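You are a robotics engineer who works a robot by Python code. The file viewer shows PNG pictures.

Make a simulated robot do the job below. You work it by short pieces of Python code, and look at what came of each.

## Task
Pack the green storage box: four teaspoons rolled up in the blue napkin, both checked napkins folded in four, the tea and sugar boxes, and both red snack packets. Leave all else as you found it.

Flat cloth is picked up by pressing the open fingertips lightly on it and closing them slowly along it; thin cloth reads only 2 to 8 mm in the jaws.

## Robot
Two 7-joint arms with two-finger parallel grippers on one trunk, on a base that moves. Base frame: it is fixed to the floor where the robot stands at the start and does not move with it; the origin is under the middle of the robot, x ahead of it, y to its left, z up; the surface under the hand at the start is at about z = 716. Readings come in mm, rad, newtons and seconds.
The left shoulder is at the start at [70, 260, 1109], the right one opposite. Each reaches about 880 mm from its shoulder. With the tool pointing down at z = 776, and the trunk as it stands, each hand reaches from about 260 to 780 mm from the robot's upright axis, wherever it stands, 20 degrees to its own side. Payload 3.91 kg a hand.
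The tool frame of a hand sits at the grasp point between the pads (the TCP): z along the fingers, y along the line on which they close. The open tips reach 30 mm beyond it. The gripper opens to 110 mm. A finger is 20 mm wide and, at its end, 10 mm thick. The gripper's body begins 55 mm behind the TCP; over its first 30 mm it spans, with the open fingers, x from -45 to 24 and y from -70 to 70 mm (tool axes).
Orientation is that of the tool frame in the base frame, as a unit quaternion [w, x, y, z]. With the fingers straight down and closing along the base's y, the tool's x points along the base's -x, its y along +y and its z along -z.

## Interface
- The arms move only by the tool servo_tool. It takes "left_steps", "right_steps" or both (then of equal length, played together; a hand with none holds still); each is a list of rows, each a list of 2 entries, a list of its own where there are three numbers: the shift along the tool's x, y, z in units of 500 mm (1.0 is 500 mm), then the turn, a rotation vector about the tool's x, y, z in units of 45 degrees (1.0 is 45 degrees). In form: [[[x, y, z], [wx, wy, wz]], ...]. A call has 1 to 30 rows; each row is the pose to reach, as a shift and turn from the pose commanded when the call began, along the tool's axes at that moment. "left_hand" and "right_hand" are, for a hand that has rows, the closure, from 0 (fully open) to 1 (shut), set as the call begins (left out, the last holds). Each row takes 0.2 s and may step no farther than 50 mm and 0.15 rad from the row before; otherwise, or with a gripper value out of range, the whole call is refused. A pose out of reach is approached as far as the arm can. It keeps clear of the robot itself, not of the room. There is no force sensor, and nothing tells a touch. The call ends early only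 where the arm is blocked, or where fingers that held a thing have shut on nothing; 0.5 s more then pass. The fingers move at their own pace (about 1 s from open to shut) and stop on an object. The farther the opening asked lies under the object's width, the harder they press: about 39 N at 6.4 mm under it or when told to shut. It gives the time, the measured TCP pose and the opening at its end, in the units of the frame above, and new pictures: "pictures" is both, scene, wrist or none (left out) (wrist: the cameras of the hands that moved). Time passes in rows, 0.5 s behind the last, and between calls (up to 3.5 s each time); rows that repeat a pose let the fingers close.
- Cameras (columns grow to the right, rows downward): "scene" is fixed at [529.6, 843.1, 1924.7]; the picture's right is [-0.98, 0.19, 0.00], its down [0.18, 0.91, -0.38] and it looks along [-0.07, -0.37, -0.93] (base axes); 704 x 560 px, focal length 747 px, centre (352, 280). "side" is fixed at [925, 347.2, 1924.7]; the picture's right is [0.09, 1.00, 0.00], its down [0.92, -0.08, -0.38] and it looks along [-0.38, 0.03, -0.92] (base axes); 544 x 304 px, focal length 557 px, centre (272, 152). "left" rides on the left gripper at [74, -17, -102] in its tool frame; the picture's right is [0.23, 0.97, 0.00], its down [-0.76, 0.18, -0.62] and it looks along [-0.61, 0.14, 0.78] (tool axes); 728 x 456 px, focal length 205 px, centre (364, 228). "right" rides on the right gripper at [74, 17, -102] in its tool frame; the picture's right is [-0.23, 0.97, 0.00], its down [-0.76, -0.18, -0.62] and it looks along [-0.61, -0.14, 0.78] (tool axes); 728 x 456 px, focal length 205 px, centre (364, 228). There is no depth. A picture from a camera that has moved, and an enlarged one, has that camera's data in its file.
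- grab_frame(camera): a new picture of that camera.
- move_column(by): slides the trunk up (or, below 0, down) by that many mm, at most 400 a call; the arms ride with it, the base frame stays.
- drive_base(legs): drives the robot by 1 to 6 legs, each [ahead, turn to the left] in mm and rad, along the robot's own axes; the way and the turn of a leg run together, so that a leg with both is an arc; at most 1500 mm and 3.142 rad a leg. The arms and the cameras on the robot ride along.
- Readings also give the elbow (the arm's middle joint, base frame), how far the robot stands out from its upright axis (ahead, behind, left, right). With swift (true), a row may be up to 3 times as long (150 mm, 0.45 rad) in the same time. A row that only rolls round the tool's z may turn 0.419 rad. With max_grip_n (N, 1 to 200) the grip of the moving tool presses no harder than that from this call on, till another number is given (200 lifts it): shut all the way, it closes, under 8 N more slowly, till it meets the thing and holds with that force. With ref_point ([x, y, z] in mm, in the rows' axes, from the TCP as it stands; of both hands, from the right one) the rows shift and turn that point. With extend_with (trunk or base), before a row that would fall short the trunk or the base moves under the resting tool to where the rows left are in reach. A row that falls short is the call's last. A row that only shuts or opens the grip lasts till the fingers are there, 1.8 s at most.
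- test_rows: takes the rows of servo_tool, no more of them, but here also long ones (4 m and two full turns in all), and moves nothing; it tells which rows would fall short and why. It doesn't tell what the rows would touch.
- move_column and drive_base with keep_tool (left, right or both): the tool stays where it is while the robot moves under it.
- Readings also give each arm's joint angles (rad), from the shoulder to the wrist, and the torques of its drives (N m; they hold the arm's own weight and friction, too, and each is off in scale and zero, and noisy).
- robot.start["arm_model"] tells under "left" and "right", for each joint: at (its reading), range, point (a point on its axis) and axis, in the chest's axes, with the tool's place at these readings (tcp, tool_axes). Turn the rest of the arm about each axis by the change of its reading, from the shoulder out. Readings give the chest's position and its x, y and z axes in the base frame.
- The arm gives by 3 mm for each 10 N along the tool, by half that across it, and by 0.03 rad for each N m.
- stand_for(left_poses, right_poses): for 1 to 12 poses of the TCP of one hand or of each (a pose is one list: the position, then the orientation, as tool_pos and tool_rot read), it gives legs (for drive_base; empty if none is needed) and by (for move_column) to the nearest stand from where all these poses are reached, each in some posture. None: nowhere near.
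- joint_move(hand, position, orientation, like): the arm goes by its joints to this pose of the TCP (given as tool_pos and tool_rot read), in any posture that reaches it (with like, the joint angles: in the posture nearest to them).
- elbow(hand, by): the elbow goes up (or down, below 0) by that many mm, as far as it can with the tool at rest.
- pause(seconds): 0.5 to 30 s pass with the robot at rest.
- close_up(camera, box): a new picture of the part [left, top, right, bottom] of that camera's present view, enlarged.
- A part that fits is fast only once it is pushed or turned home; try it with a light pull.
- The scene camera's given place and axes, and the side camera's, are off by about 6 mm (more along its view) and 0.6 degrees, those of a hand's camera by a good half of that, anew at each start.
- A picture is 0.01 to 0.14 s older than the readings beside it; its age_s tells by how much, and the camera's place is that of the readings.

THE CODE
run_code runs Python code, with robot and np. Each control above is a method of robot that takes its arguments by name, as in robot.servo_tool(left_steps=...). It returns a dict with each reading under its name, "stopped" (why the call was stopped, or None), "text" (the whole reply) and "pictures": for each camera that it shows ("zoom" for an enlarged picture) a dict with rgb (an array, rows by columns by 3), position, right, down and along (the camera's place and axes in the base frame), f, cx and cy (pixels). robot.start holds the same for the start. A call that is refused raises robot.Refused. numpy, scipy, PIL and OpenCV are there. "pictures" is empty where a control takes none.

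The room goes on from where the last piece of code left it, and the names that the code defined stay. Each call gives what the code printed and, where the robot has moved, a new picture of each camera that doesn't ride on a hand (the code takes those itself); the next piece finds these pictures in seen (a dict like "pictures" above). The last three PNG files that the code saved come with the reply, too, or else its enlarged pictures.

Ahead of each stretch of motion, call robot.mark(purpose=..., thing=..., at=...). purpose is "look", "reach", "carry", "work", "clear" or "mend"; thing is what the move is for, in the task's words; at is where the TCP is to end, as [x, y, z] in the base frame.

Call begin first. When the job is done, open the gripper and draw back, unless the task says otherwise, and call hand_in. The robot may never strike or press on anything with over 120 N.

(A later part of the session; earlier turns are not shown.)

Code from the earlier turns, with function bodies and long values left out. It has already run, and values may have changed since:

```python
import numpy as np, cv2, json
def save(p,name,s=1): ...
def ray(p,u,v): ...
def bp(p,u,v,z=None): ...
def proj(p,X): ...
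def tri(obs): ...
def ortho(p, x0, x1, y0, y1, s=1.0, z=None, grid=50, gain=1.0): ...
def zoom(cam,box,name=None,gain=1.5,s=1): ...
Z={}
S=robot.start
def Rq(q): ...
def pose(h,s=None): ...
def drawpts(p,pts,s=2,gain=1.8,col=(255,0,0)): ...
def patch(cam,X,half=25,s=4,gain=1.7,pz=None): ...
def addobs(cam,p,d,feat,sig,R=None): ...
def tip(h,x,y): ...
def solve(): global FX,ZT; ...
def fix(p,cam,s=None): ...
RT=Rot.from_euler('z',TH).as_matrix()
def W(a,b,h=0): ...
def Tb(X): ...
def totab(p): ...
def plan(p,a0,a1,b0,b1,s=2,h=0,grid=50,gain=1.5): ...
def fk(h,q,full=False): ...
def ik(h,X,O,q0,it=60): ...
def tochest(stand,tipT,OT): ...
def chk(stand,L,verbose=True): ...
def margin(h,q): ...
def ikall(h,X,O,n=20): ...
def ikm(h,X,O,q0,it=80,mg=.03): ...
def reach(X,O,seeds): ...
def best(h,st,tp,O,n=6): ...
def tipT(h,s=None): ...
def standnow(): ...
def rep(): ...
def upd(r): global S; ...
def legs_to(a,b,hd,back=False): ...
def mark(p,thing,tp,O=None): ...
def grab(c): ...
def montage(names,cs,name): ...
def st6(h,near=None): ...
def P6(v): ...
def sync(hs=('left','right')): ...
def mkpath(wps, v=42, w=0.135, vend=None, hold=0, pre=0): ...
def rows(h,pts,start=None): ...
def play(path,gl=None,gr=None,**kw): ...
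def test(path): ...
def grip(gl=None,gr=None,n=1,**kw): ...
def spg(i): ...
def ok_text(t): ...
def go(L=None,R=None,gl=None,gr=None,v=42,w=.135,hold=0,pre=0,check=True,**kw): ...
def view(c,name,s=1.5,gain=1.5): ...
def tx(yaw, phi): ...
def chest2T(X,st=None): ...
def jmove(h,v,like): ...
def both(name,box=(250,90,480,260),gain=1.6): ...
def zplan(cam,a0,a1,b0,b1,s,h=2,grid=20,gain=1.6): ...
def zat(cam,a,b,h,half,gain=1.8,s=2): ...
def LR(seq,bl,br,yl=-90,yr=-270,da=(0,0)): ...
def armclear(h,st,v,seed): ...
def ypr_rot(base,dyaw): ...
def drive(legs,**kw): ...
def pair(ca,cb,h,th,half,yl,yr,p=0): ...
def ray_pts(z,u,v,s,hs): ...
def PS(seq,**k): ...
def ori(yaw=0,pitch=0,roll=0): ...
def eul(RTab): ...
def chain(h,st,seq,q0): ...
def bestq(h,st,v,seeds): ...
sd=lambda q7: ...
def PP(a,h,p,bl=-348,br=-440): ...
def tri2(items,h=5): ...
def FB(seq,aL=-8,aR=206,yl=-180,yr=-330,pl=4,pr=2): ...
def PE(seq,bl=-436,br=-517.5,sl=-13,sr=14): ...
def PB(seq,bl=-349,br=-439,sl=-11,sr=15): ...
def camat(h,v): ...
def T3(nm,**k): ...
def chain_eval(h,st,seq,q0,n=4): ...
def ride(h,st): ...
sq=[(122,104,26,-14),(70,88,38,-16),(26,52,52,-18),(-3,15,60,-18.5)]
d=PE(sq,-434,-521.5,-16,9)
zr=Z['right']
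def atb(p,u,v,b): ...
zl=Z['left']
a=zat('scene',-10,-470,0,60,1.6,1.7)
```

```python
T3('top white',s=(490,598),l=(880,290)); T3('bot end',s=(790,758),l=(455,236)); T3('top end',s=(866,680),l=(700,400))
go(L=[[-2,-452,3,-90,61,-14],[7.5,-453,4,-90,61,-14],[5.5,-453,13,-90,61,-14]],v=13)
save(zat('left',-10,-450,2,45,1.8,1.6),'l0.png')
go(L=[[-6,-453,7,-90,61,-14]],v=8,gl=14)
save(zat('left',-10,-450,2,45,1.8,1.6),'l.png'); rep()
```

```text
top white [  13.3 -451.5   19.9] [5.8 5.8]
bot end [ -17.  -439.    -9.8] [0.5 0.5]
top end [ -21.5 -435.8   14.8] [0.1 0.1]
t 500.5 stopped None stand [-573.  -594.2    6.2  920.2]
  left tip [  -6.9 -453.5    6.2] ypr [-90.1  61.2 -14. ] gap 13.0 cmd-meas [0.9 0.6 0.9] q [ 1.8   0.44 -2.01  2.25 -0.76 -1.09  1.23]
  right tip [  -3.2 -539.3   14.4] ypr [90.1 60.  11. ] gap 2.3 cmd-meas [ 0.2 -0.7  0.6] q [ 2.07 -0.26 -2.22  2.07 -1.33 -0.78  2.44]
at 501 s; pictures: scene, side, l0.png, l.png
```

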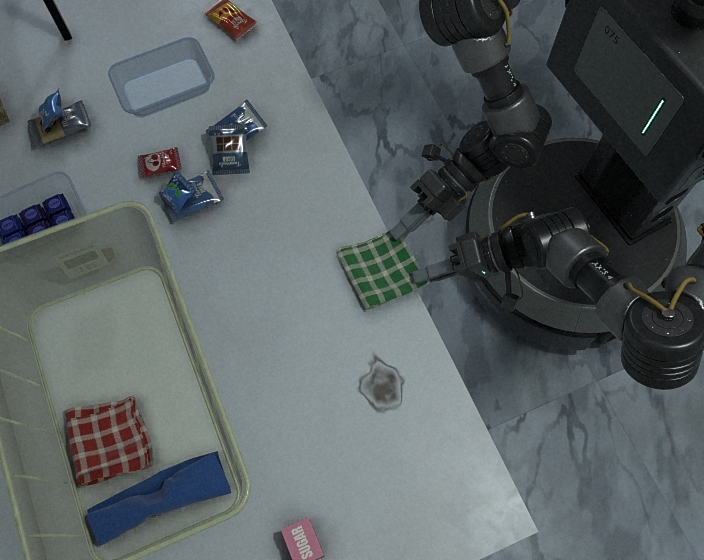

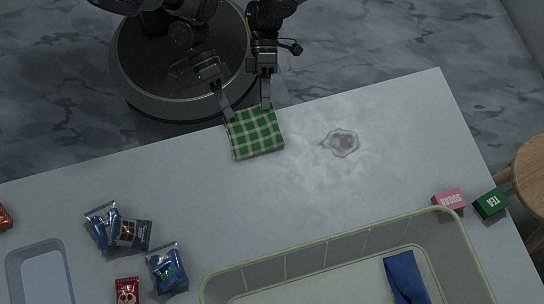

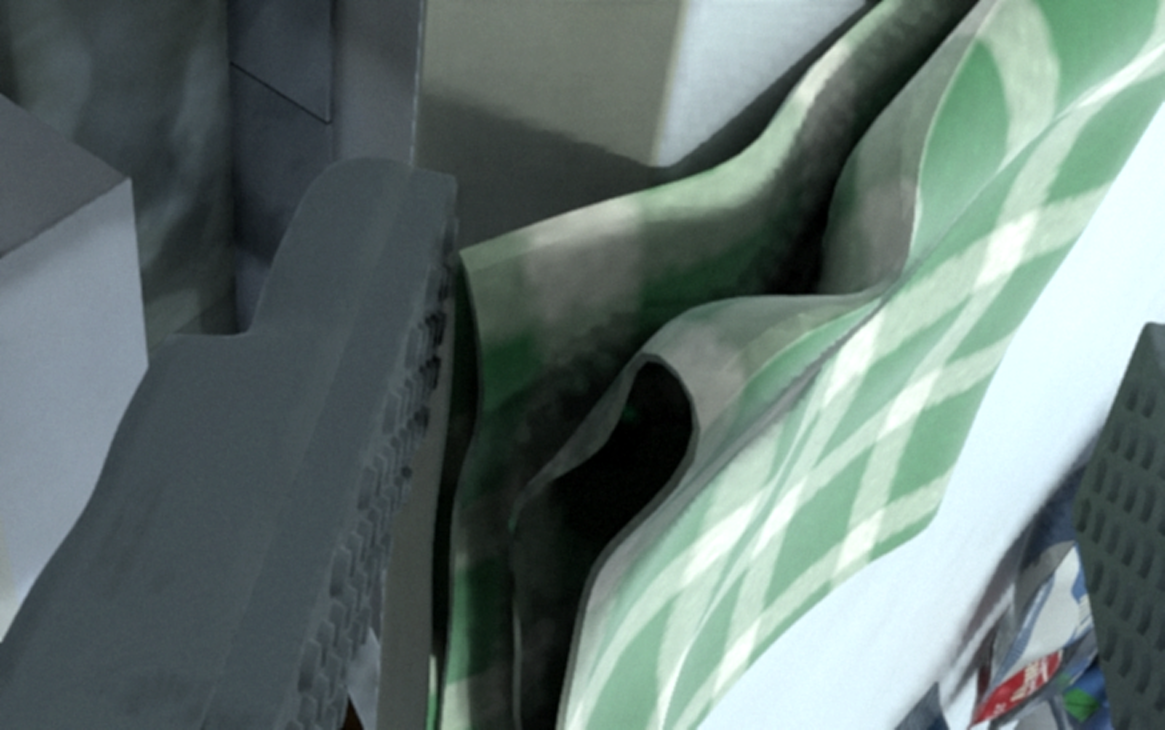

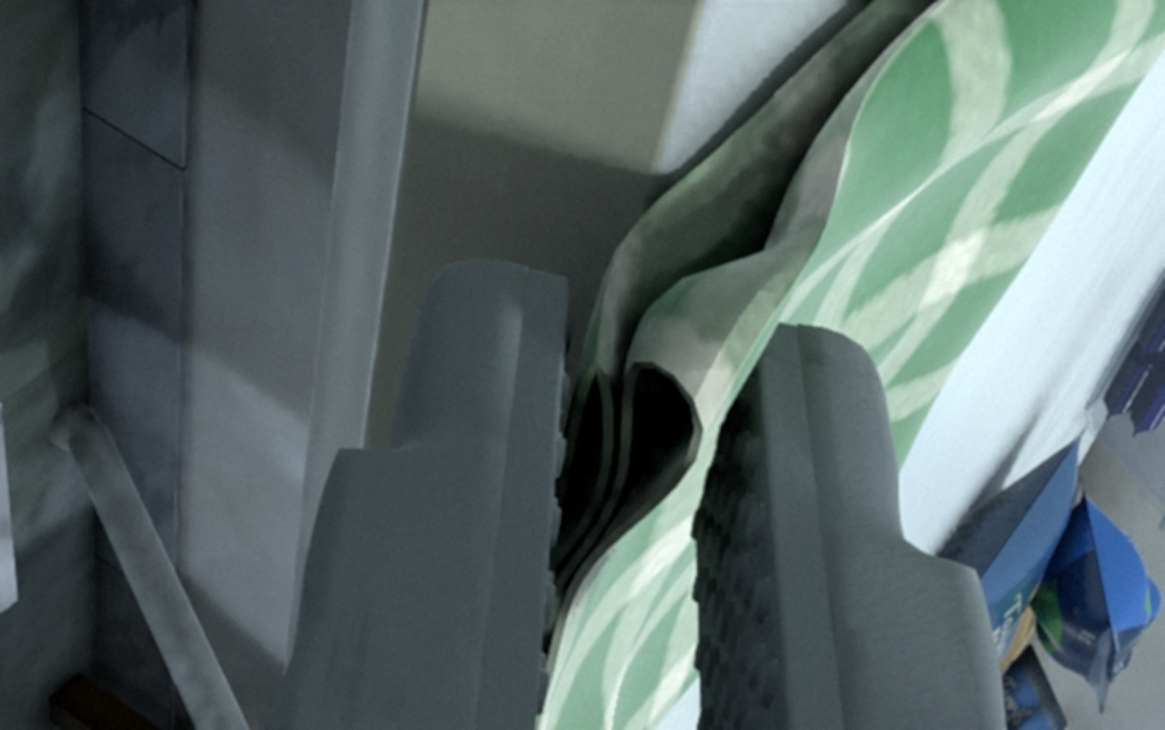

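```python
grip(gl=0,max_grip_n=14); print(S['left_finger_gap'])
mark('reach','green checked napkin',(-4,-541,6),ori(-270,61,10))
grip(gr=12,max_grip_n=200)
go(R=[[-17,-542,18,-270,60,11],[-34,-545,19,-270,60,11]],v=14)
go(R=[[-33,-545,9,-270,60,11],[-16,-543,3,-270,61,10]],gr=54,v=14); rep()
a=zat('right',-8,-545,2,50,1.6,1.6); zr=Z['right']; save(a,'r.png')
save(zplan('scene',-50,130,-590,-410,4,h=5),'s.png')
```

```text
3.2
t 505.5 stopped None stand [-573.1 -594.2    6.2  921.3]
  left tip [  -6.9 -453.     7.1] ypr [-90.3  60.9 -13.9] gap 3.2 cmd-meas [ 0.9  0.  -0.1] q [ 1.8   0.44 -2.01  2.24 -0.77 -1.09  1.24]
  right tip [ -15.8 -543.7    1.4] ypr [90.1 60.8 10.1] gap 54.5 cmd-meas [-0.3  0.8  1.5] q [ 2.06 -0.35 -2.29  2.1  -1.38 -0.78  2.6 ]
at 505 s; pictures: scene, side, r.png, s.png
```

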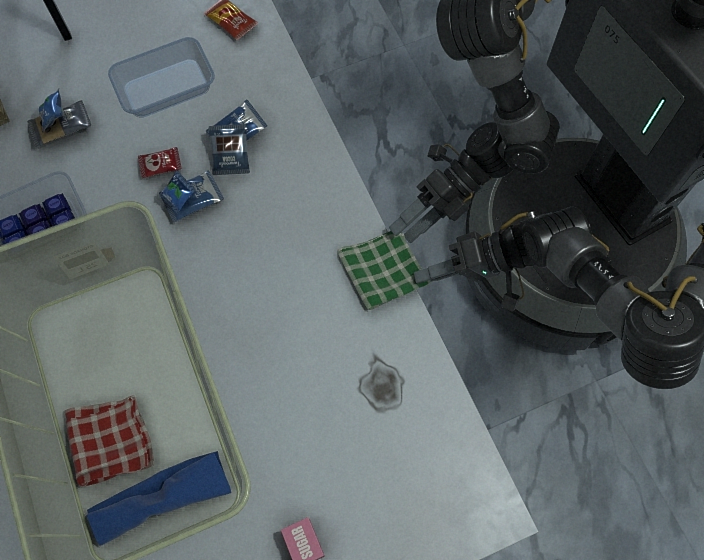

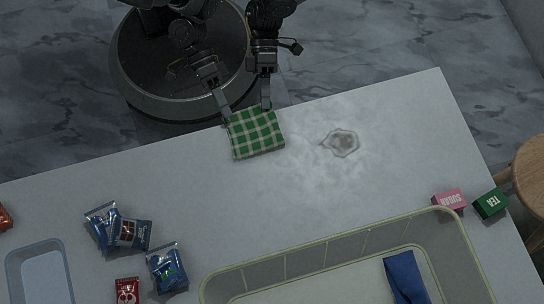

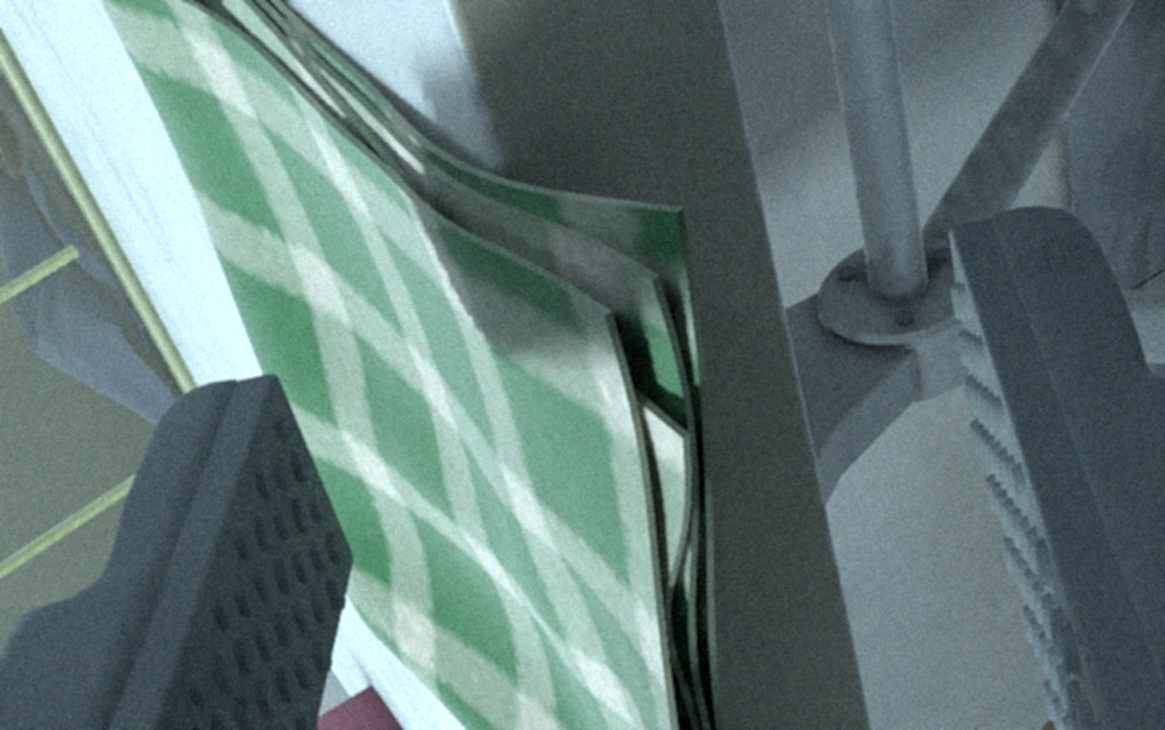

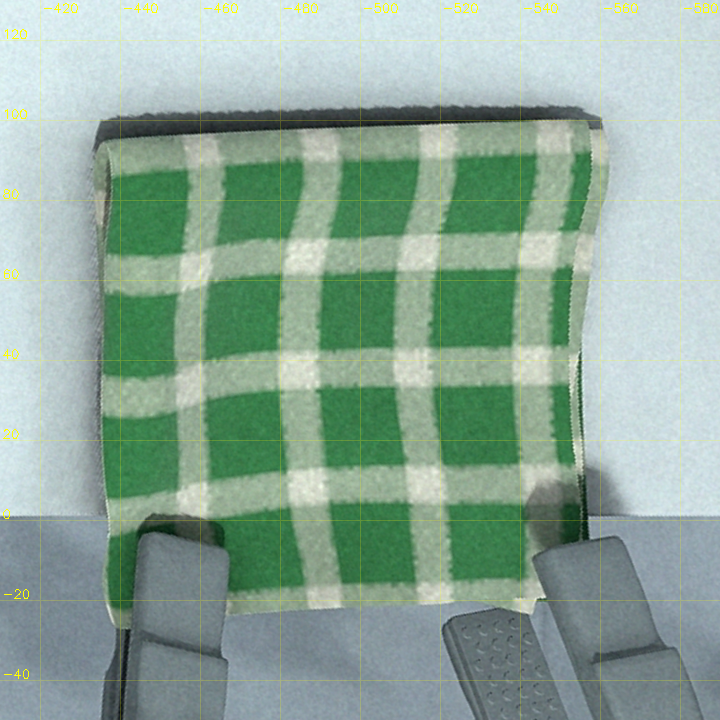

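```python
go(R=[[-2,-541,3.5,-270,61,10],[7,-539.5,4.5,-270,61,10],[5,-539.5,13.5,-270,61,10]],v=13)
go(R=[[-5.5,-539.5,7,-270,61,10]],v=8,gr=14)
save(zat('right',-8,-545,4,45,1.6,1.6),'r0.png')
grip(gr=0,max_grip_n=14); rep()
save(zat('right',-8,-545,4,45,1.6,1.6),'r.png')
save(zplan('scene',-50,130,-590,-410,4,h=5),'s.png')
```

```text
t 508.4 stopped None stand [-573.3 -594.3    6.2  921.3]
  left tip [  -7.  -453.     7.1] ypr [-90.3  60.9 -13.9] gap 3.2 cmd-meas [ 1.   0.  -0.1] q [ 1.8   0.44 -2.01  2.24 -0.77 -1.09  1.24]
  right tip [  -5.4 -540.3    6.6] ypr [90.1 60.8 10.1] gap 3.4 cmd-meas [-0.2  0.9  0.3] q [ 2.06 -0.31 -2.27  2.06 -1.35 -0.78  2.52]
at 508 s; pictures: scene, side, r0.png, r.png, s.png
```

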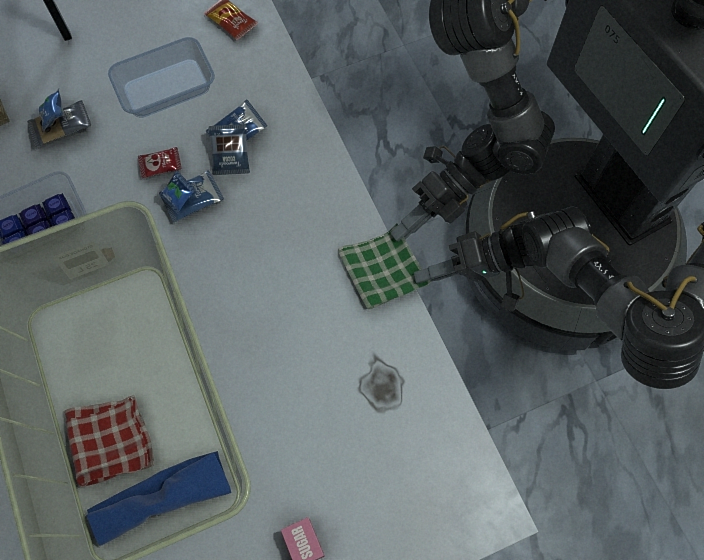

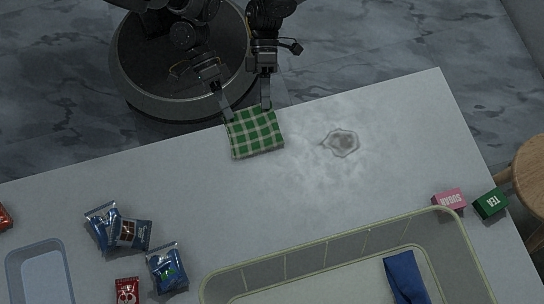

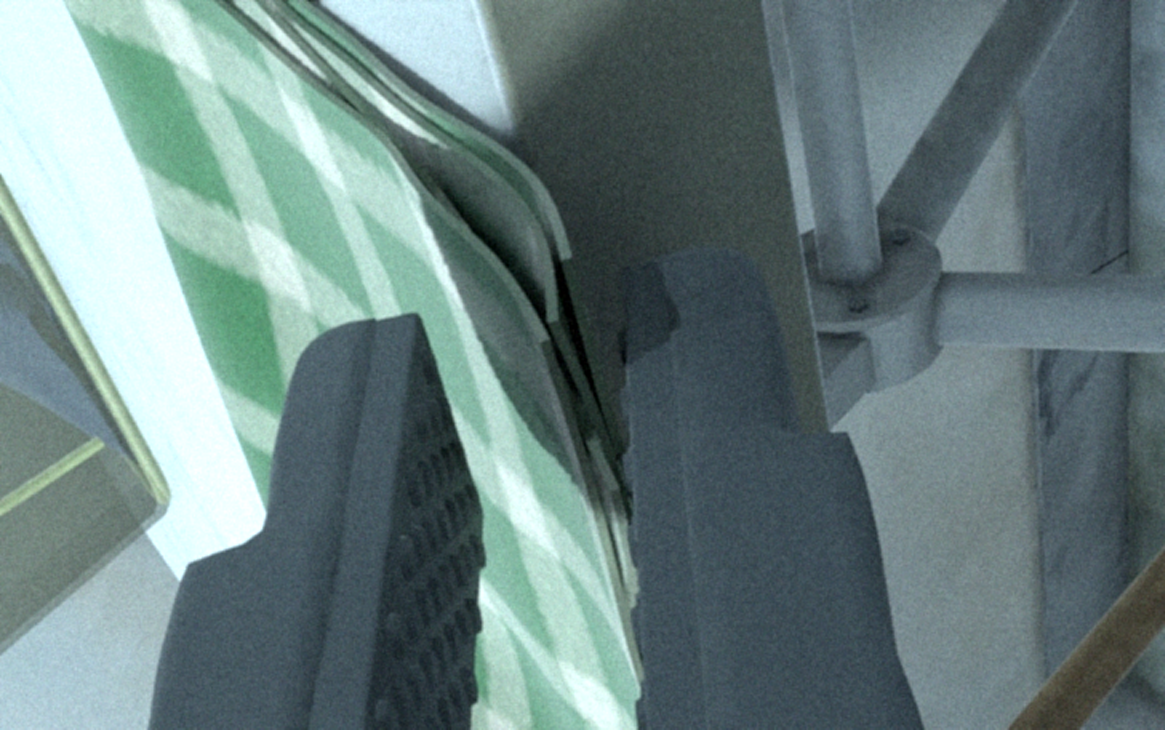

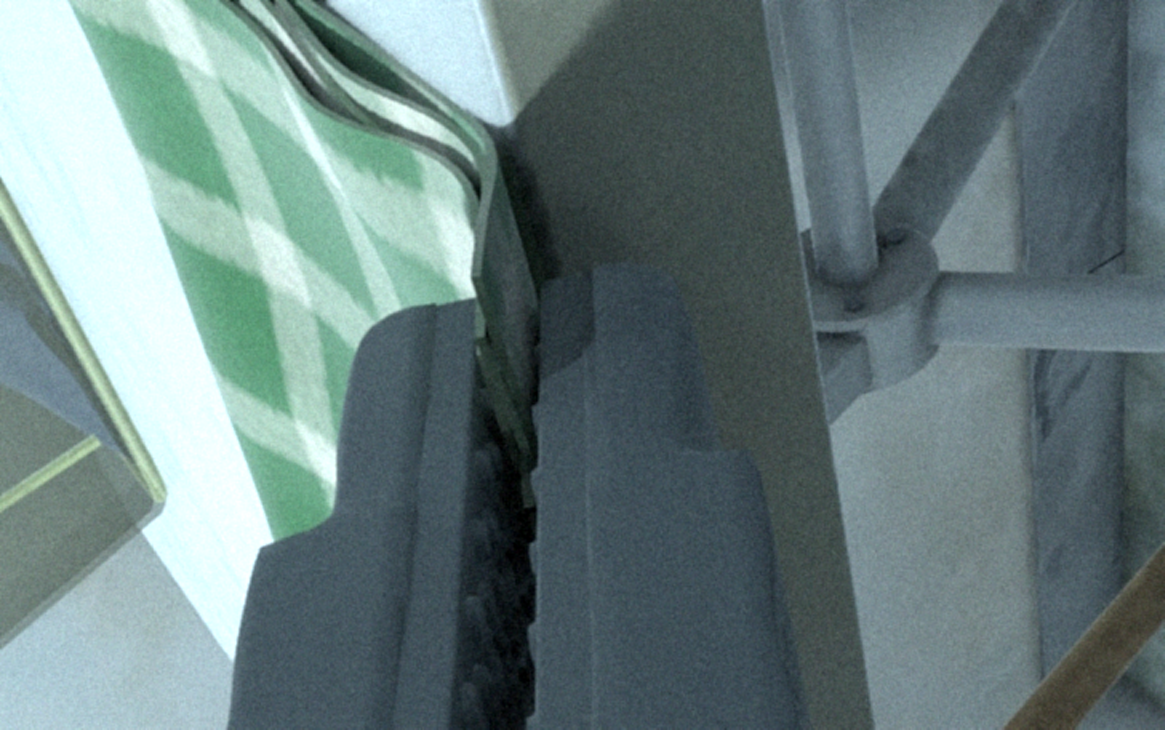

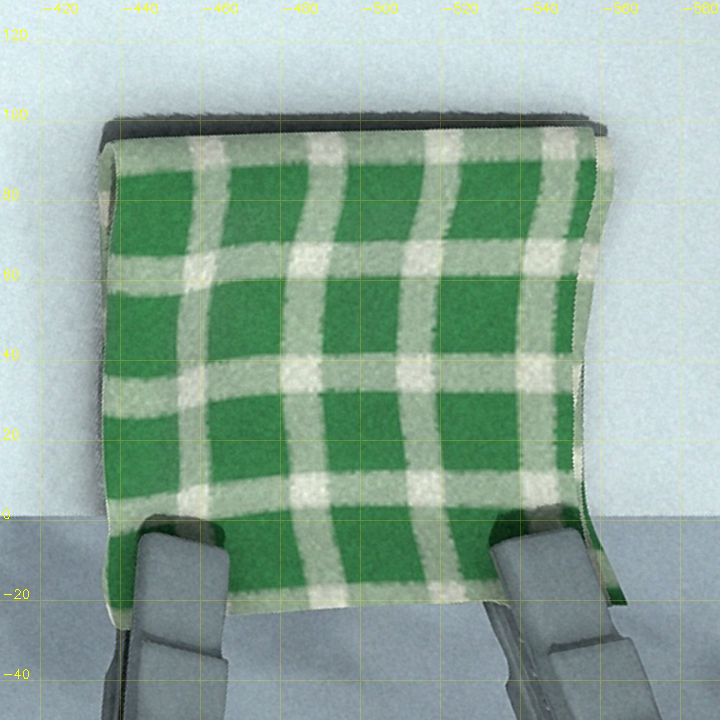

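```python
c=Tb(grab('right')['position']); print(c)
a=zat('scene',c[0]-10,c[1]-5,c[2]+5,60,2.2,1.7); zs=Z['scene']; save(a,'s.png')
a=zat('side',c[0]-10,c[1]-5,c[2]+5,70,2.5,2.2); zd=Z['side']; save(a,'d.png')
save(zplan('scene',350,690,-720,-170,2.0,h=6),'p.png')
```

```text
[-110.52767854 -633.84456465   45.38199264]
at 508 s; pictures: s.png, d.png, p.png
```

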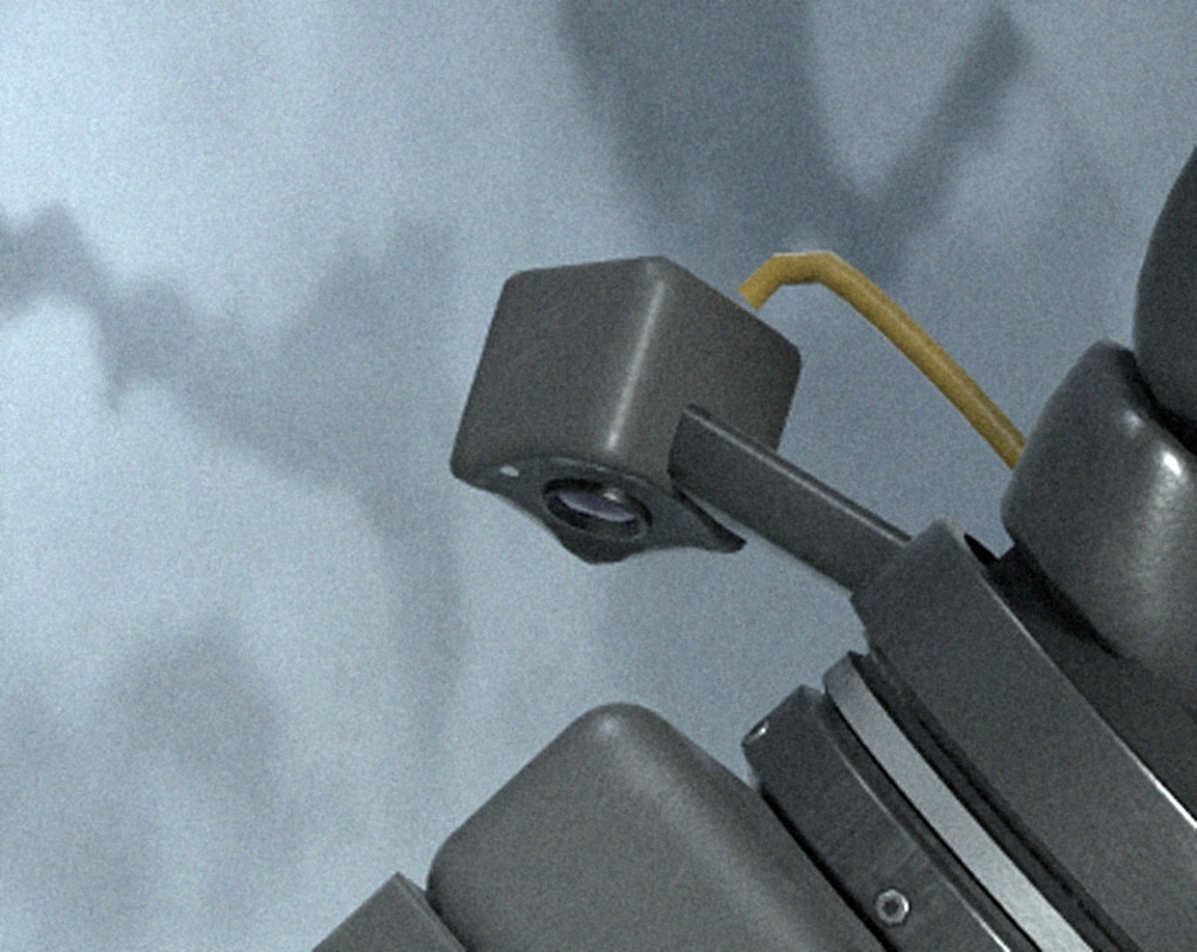

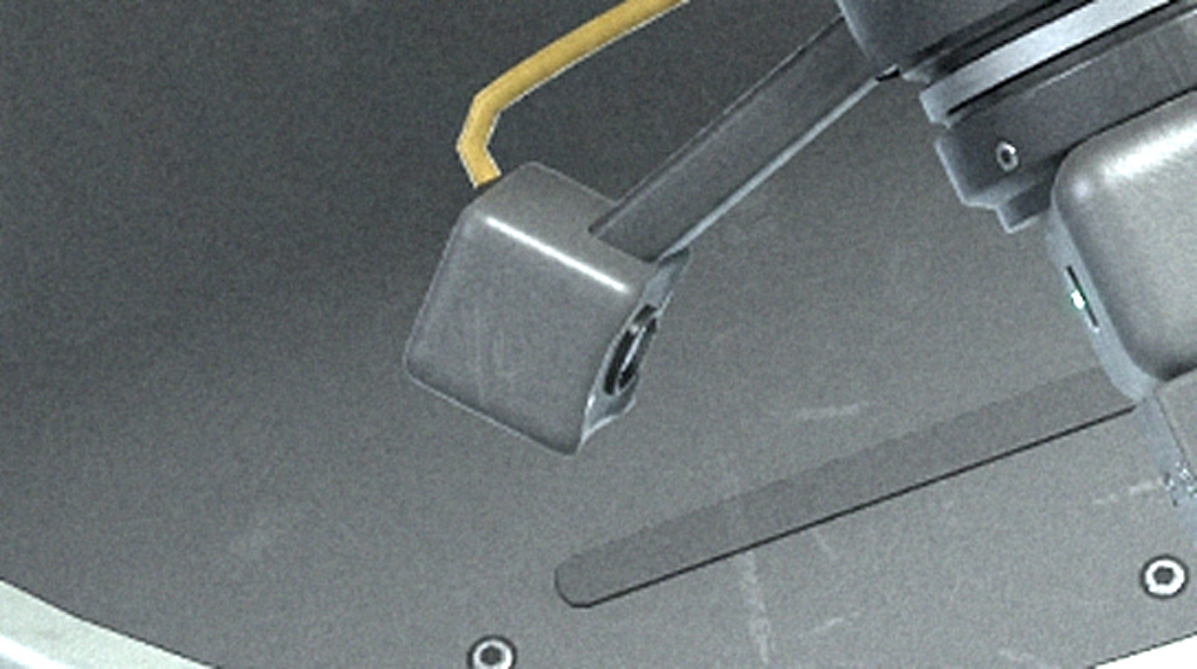

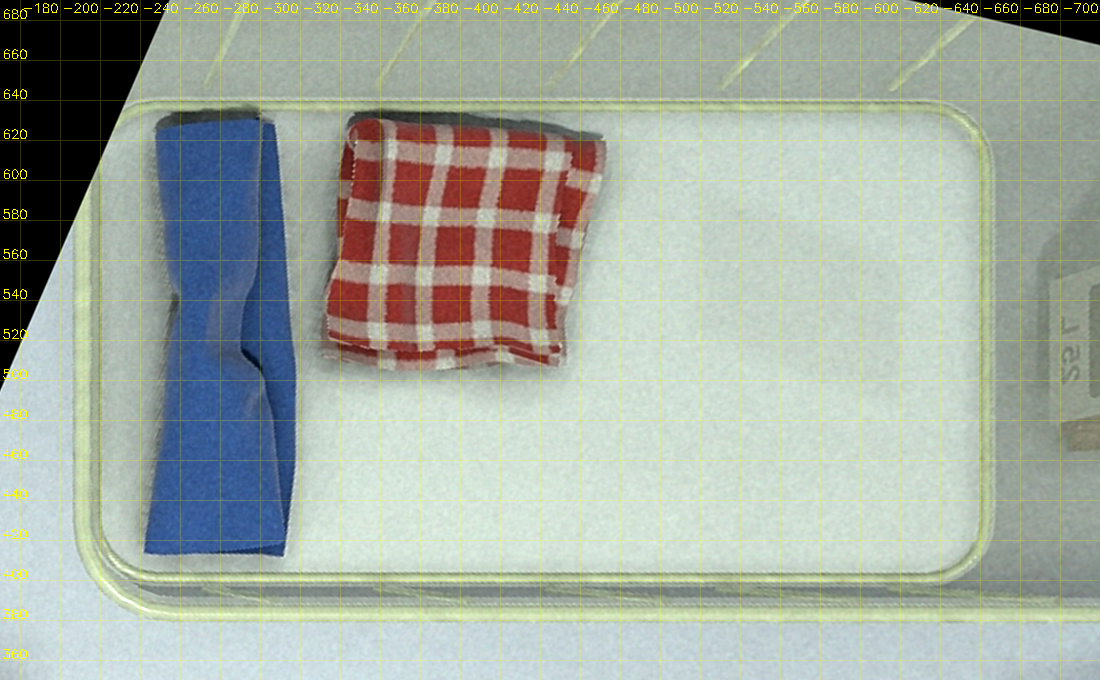

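```python
def PR(seq,c=(527,-524),ang=-8,sp=87.5,sl=-15,sr=6,a0=527):
    t=np.radians(ang); u=np.array([np.cos(t),np.sin(t)]); w=np.array([-np.sin(t),np.cos(t)]); L=[];R=[]
    for a,h,p in seq:
        m=np.array(c)+(a-a0)*u
        L.append([*(m+w*sp/2),h]+ypr_rot([-90,p,sl],ang)); R.append([*(m-w*sp/2),h]+ypr_rot([-270,p,sr],ang))
    return dict(L=L,R=R)
def camout(h,v):
    O=ori(*v[3:]); s=1 if h=='right' else -1
    return (np.array(v[:3])+O@np.array([101,s*18,-142])).round(0)
lay=[(520,262,42),(575,175,42),(590,104,42),(573,72,38),(545,38,31),(527,15,25),(514,18,21),(500,24,17),(498,90,15),(484,230,15)]
d=PR(lay)
print([camout('right',v).tolist() for v in d['R']])
for st in [(-137,-520,0),(-137,-500,-3),(-137,-480,-5),(-150,-500,-3),(-137,-510,3)]:
    st=np.array([*st,1106.])
    EL,ML,QL=chain_eval('left',st,d['L'],S['left_joint angles']); ER,MR,QR=chain_eval('right',st,d['R'],S['right_joint angles'])
    print(st,'\n L',EL,ML,[armclear('left',st,np.array(v),q)[3] for v,q in zip(d['L'],QL)],'\n R',ER,MR,[armclear('right',st,np.array(v),q)[3] for v,q in zip(d['R'],QR)])
```

```text
[[398.0, -666.0, 347.0], [453.0, -674.0, 260.0], [467.0, -676.0, 189.0], [457.0, -675.0, 164.0], [441.0, -672.0, 141.0], [434.0, -672.0, 126.0], [429.0, -671.0, 134.0], [423.0, -670.0, 144.0], [425.0, -670.0, 212.0], [412.0, -668.0, 352.0]]
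Traceback (most recent call last):
  File "code205", line 16, in <module>
    print(st,'\n L',EL,ML,[armclear('left',st,np.array(v),q)[3] for v,q in zip(d['L'],QL)],'\n R',ER,MR,[armclear('right',st,np.array(v),q)[3] for v,q in zip(d['R'],QR)])
                           ~~~~~~~~^^^^^^^^^^^^^^^^^^^^^^^^^
  File "code42", line 5, in armclear
    X,Oc=tochest(st,v[:3],ori(*v[3:])); q,e=ik(h,X,Oc,seed,150); x,o,pts,_=fk(h,q,True); pts=chest2T(pts,st)
                                                                                             ~~~~~~~^^^^^^^^
  File "code28", line 4, in chest2T
    a,b,hd,z=st or standnow(); Rz=Rot.from_euler('z',hd,degrees=True).as_matrix(); return np.array(X)@Rz.T+[a,b,z-ZT]
             ^^^^^^^^^^^^^^^^
ValueError: The truth value of an array with more than one element is ambiguous. Use a.any() or a.all()
at 508 s; pictures: none, as the robot has not moved
```

```python
for st in [(-137,-520,0),(-137,-500,-3),(-137,-480,-5),(-150,-500,-3),(-137,-510,3)]:
    st=(*st,1106.)
    EL,ML,QL=chain_eval('left',st,d['L'],S['left_joint angles']); ER,MR,QR=chain_eval('right',st,d['R'],S['right_joint angles'])
    print(st,'\n L',EL,ML,[armclear('left',st,np.array(v),q)[3] for v,q in zip(d['L'],QL)],'\n R',ER,MR,[armclear('right',st,np.array(v),q)[3] for v,q in zip(d['R'],QR)])
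    print('  R wrist',[armclear('right',st,np.array(v),q)[7:] for v,q in list(zip(d['R'],QR))[3:6]])
```

```text
(-137, -520, 0, 1106.0) 
 L [0.0, 0.0, 0.0, 0.1, 0.1, 0.1, 0.0, 0.0, 0.3, 0.0] [0.63, 0.6, 0.55, 0.54, 0.53, 0.53, 0.54, 0.55, 0.59, 0.43] [174, 160, 126, 107, 91, 86, 90, 92, 110, 140] 
 R [0.0, 0.0, 0.0, 0.1, 0.1, 0.1, 0.0, 0.0, 0.3, 0.0] [0.42, 0.35, 0.29, 0.29, 0.3, 0.31, 0.33, 0.35, 0.41, 0.41] [164, 145, 108, 89, 71, 66, 69, 71, 93, 129]
  R wrist [(array([ 405., -583.,  318.]), array([ 430., -578.,  244.])), (array([ 402., -582.,  300.]), array([ 424., -577.,  226.])), (array([ 405., -583.,  288.]), array([ 426., -577.,  213.]))]
(-137, -500, -3, 1106.0) 
 L [0.0, 0.0, 0.0, 0.1, 0.1, 0.1, 0.0, 0.0, 0.3, 0.0] [0.6, 0.59, 0.54, 0.53, 0.53, 0.53, 0.54, 0.55, 0.59, 0.42] [174, 160, 126, 107, 91, 86, 90, 92, 110, 140] 
 R [0.0, 0.0, 0.0, 0.1, 0.1, 0.1, 0.0, 0.0, 0.3, 0.0] [0.44, 0.36, 0.29, 0.29, 0.3, 0.31, 0.33, 0.35, 0.41, 0.42] [164, 145, 108, 89, 71, 66, 69, 71, 93, 129]
  R wrist [(array([ 404., -584.,  317.]), array([ 430., -578.,  244.])), (array([ 401., -583.,  299.]), array([ 424., -577.,  226.])), (array([ 404., -583.,  287.]), array([ 426., -577.,  213.]))]
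(-137, -480, -5, 1106.0) 
 L [0.0, 0.0, 0.0, 0.1, 0.1, 0.1, 0.0, 0.0, 0.3, 0.0] [0.58, 0.59, 0.53, 0.53, 0.53, 0.53, 0.54, 0.55, 0.58, 0.41] [174, 160, 126, 107, 91, 86, 90, 92, 110, 140] 
 R [0.1, 0.0, 0.0, 0.1, 0.1, 0.1, 0.0, 0.0, 0.3, 0.0] [0.45, 0.36, 0.3, 0.29, 0.3, 0.31, 0.33, 0.35, 0.4, 0.43] [164, 145, 108, 89, 71, 66, 69, 71, 93, 129]
  R wrist [(array([ 403., -585.,  317.]), array([ 430., -578.,  244.])), (array([ 400., -584.,  299.]), array([ 424., -577.,  226.])), (array([ 403., -584.,  287.]), array([ 426., -577.,  213.]))]
(-150, -500, -3, 1106.0) 
 L [0.0, 0.0, 0.0, 0.1, 0.1, 0.1, 0.0, 0.0, 0.3, 0.0] [0.62, 0.59, 0.54, 0.53, 0.53, 0.53, 0.54, 0.55, 0.59, 0.42] [174, 160, 126, 107, 91, 86, 90, 92, 110, 140] 
 R [0.1, 0.0, 0.0, 0.1, 0.1, 0.1, 0.0, 0.0, 0.3, 0.0] [0.43, 0.35, 0.29, 0.29, 0.3, 0.31, 0.33, 0.35, 0.39, 0.42] [164, 145, 108, 89, 71, 66, 69, 71, 93, 129]
  R wrist [(array([ 401., -584.,  316.]), array([ 430., -578.,  244.])), (array([ 398., -583.,  298.]), array([ 424., -577.,  226.])), (array([ 401., -583.,  287.]), array([ 426., -577.,  213.]))]
(-137, -510, 3, 1106.0) 
 L [0.0, 0.0, 0.0, 0.1, 0.1, 0.1, 0.0, 0.0, 0.3, 0.0] [0.64, 0.58, 0.53, 0.53, 0.52, 0.5, 0.5, 0.5, 0.51, 0.42] [174, 160, 126, 107, 91, 86, 90, 92, 110, 140] 
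 R [0.0, 0.0, 0.0, 0.1, 0.1, 0.1, 0.0, 0.0, 0.3, 0.0] [0.41, 0.33, 0.27, 0.27, 0.28, 0.29, 0.31, 0.33, 0.38, 0.42] [164, 145, 108, 89, 71, 66, 69, 71, 93, 129]
  R wrist [(array([ 408., -582.,  319.]), array([ 430., -578.,  244.])), (array([ 405., -582.,  301.]), array([ 424., -577.,  226.])), (array([ 409., -583.,  289.]), array([ 426., -577.,  213.]))]
at 508 s; pictures: none, as the robot has not moved
```

```python
mark('carry','green checked napkin',(529,-524,15))
d=PE([(0,42,55,0),(10,84,47,0),(12,118,42,0)],-453,-540,-15,8)
for v in d['L']: v[0]-=1
go(**d,v=30)
upd(robot.move_column(by=185)); sync(); rep()
save(zat('side',20,-496,250,150,1.8,2.2),'d.png'); view('left','l.png',1.4,1.5); view('right','r.png',1.4,1.5)
```

```text
t 513.5 stopped None stand [-572.9 -594.2    6.2 1105.6]
  left tip [  10.6 -453.4  302. ] ypr [-90.1  42.1 -15.1] gap 3.2 cmd-meas [0. 0. 0.] q [ 2.13  0.45 -1.88  2.04 -0.94 -0.27  1.38]
  right tip [  12.2 -540.6  301.3] ypr [89.9 42.3  8.2] gap 3.4 cmd-meas [-0. -0.  0.] q [ 2.28  0.01 -2.    1.89 -1.11 -0.19  1.92]
at 513 s; pictures: scene, side, d.png, l.png, r.png
```

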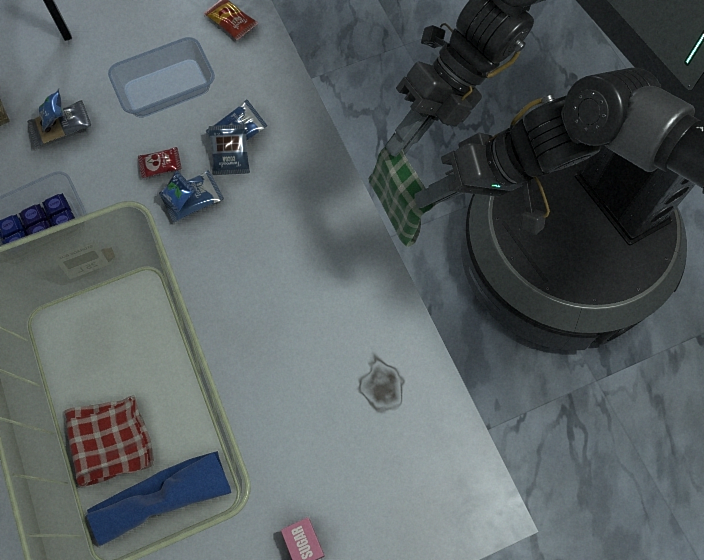

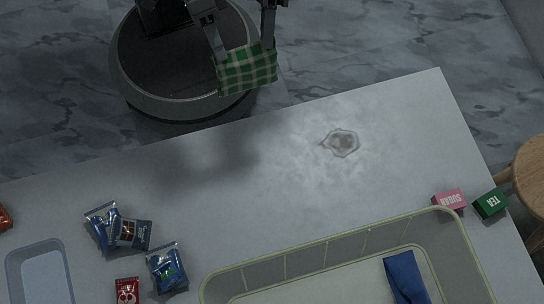

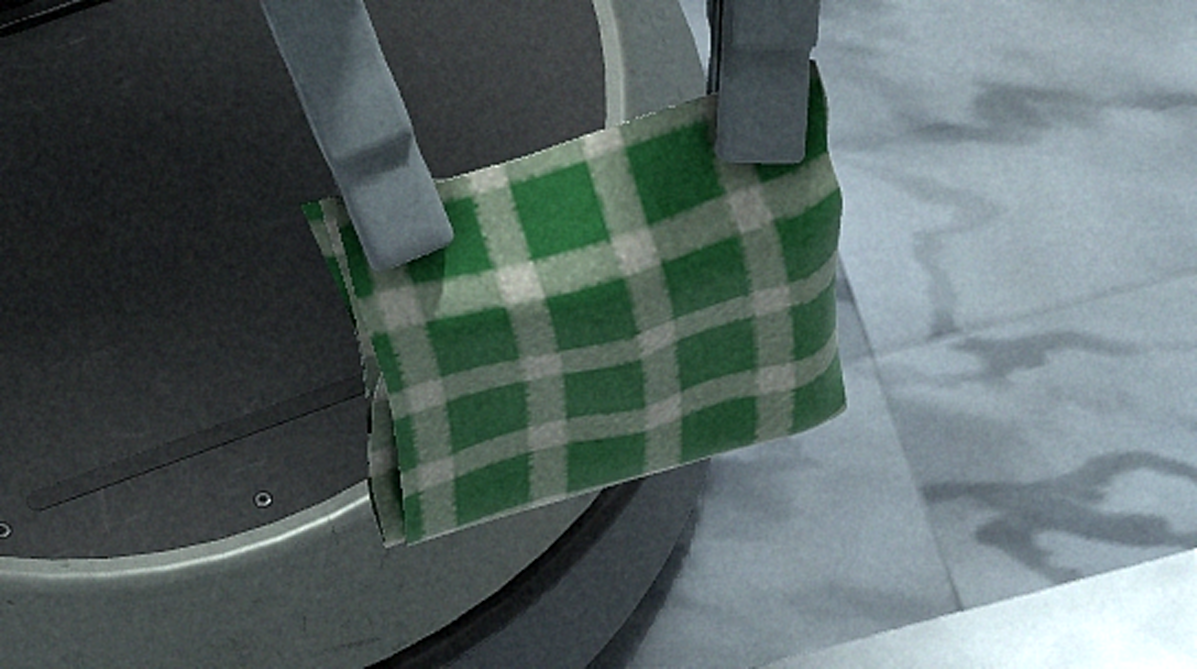

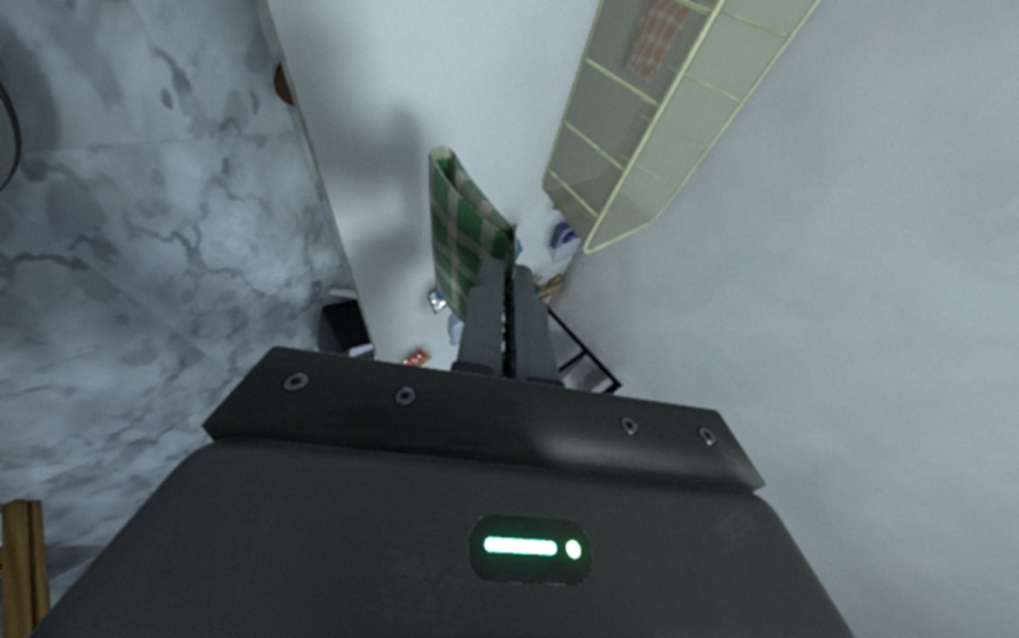

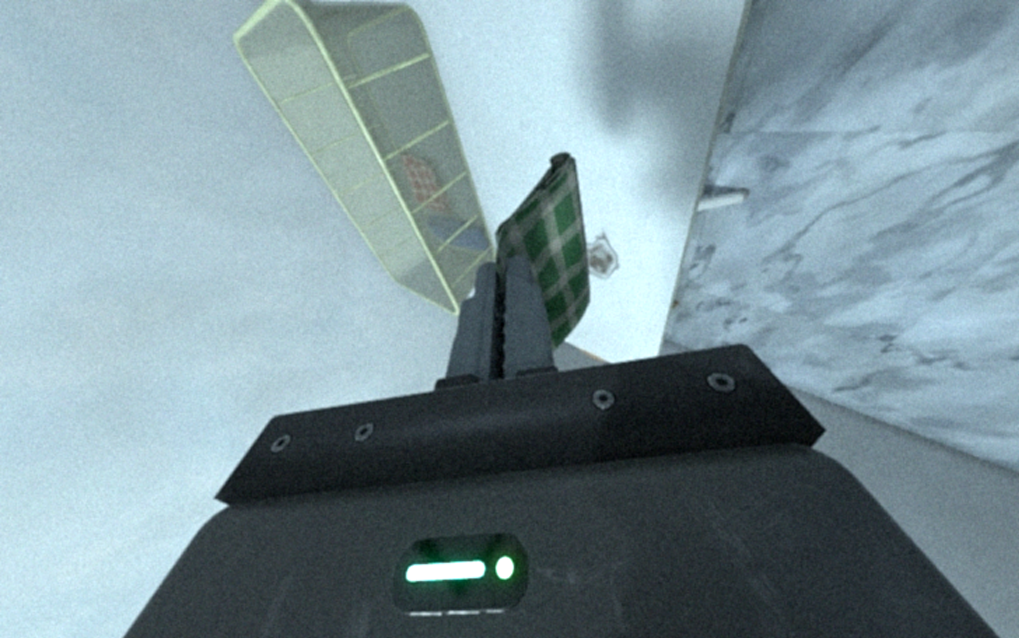

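```python
drive([[222,np.radians(11)],[222,np.radians(-17)]])
lay=[(525,262,42),(577,178,42),(594,118,42),(568,74,38),(543,40,30),(529,15,23)]
d=PR(lay,c=(529,-524),a0=529)
go(**d,check='only'); print(np.round(d['L'],1),np.round(d['R'],1))
```

```text
t 517.1 stopped None stand [-1.3860e+02 -5.1610e+02  1.0000e-01  1.1057e+03]
  left tip [ 456.2 -437.2  302.7] ypr [-94.7  40.6 -19.2] gap 3.2 cmd-meas [ 0. -0.  0.] q [ 2.13  0.45 -1.88  2.04 -0.94 -0.26  1.38]
  right tip [ 448.5 -524.1  302.7] ypr [85.5 42.5  4.1] gap 3.4 cmd-meas [0. 0. 0.] q [ 2.28  0.01 -1.99  1.89 -1.11 -0.18  1.92]
11 every row is in reach
[[ 531.1 -480.1  262.   -96.3   40.1  -20.3]
 [ 582.6 -487.4  178.   -96.3   40.1  -20.3]
 [ 599.5 -489.7  118.   -96.3   40.1  -20.3]
 [ 573.7 -486.1   74.   -96.7   36.   -19.8]
 [ 549.  -482.6   40.   -97.3   27.9  -18.9]
 [ 535.1 -480.7   15.   -97.7   20.8  -18. ]] [[ 519.  -566.8  262.  -275.9   42.3    0.6]
 [ 570.4 -574.   178.  -275.9   42.3    0.6]
 [ 587.3 -576.4  118.  -275.9   42.3    0.6]
 [ 561.5 -572.8   74.  -276.3   38.4    1. ]
 [ 536.8 -569.3   40.  -276.9   30.5    2. ]
 [ 522.9 -567.3   15.  -277.4   23.6    2.8]]
at 518 s; pictures: scene, side
```

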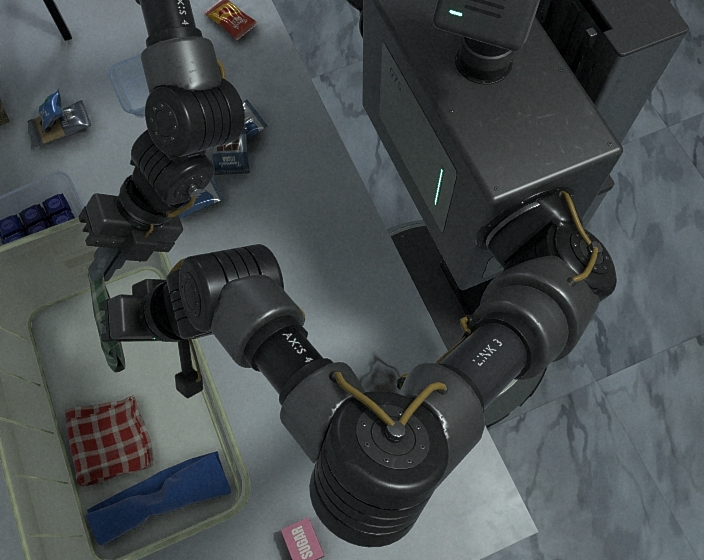

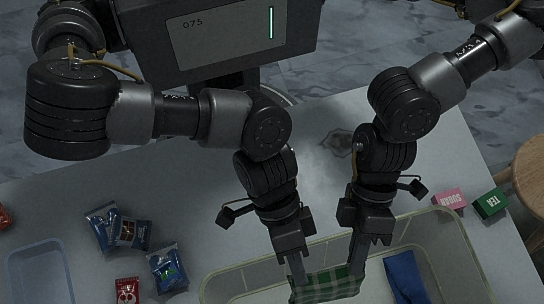

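```python
d=PR(lay,c=(529,-527),a0=529,sl=-16,sr=5)
go(L=d['L'][:3],R=d['R'][:3],v=36); rep()
view('left','l.png',1.5,1.5); view('right','r.png',1.5,1.5)
save(zat('scene',540,-580,90,200,1.8,1.7),'s.png')
```

```text
t 520.3 stopped None stand [-1.3800e+02 -5.1640e+02  1.0000e-01  1.1047e+03]
  left tip [ 600.3 -492.6  117.2] ypr [-96.1  40.1 -21. ] gap 3.2 cmd-meas [-0.8  0.   0.8] q [ 1.68  0.22 -2.02  1.35 -0.54 -0.26  0.88]
  right tip [ 587.6 -579.2  117. ] ypr [84.  42.2 -0.4] gap 3.4 cmd-meas [-0.4 -0.2  1. ] q [ 1.78  0.04 -2.15  1.37 -0.9  -0.41  1.45]
at 520 s; pictures: scene, side, l.png, r.png, s.png
```

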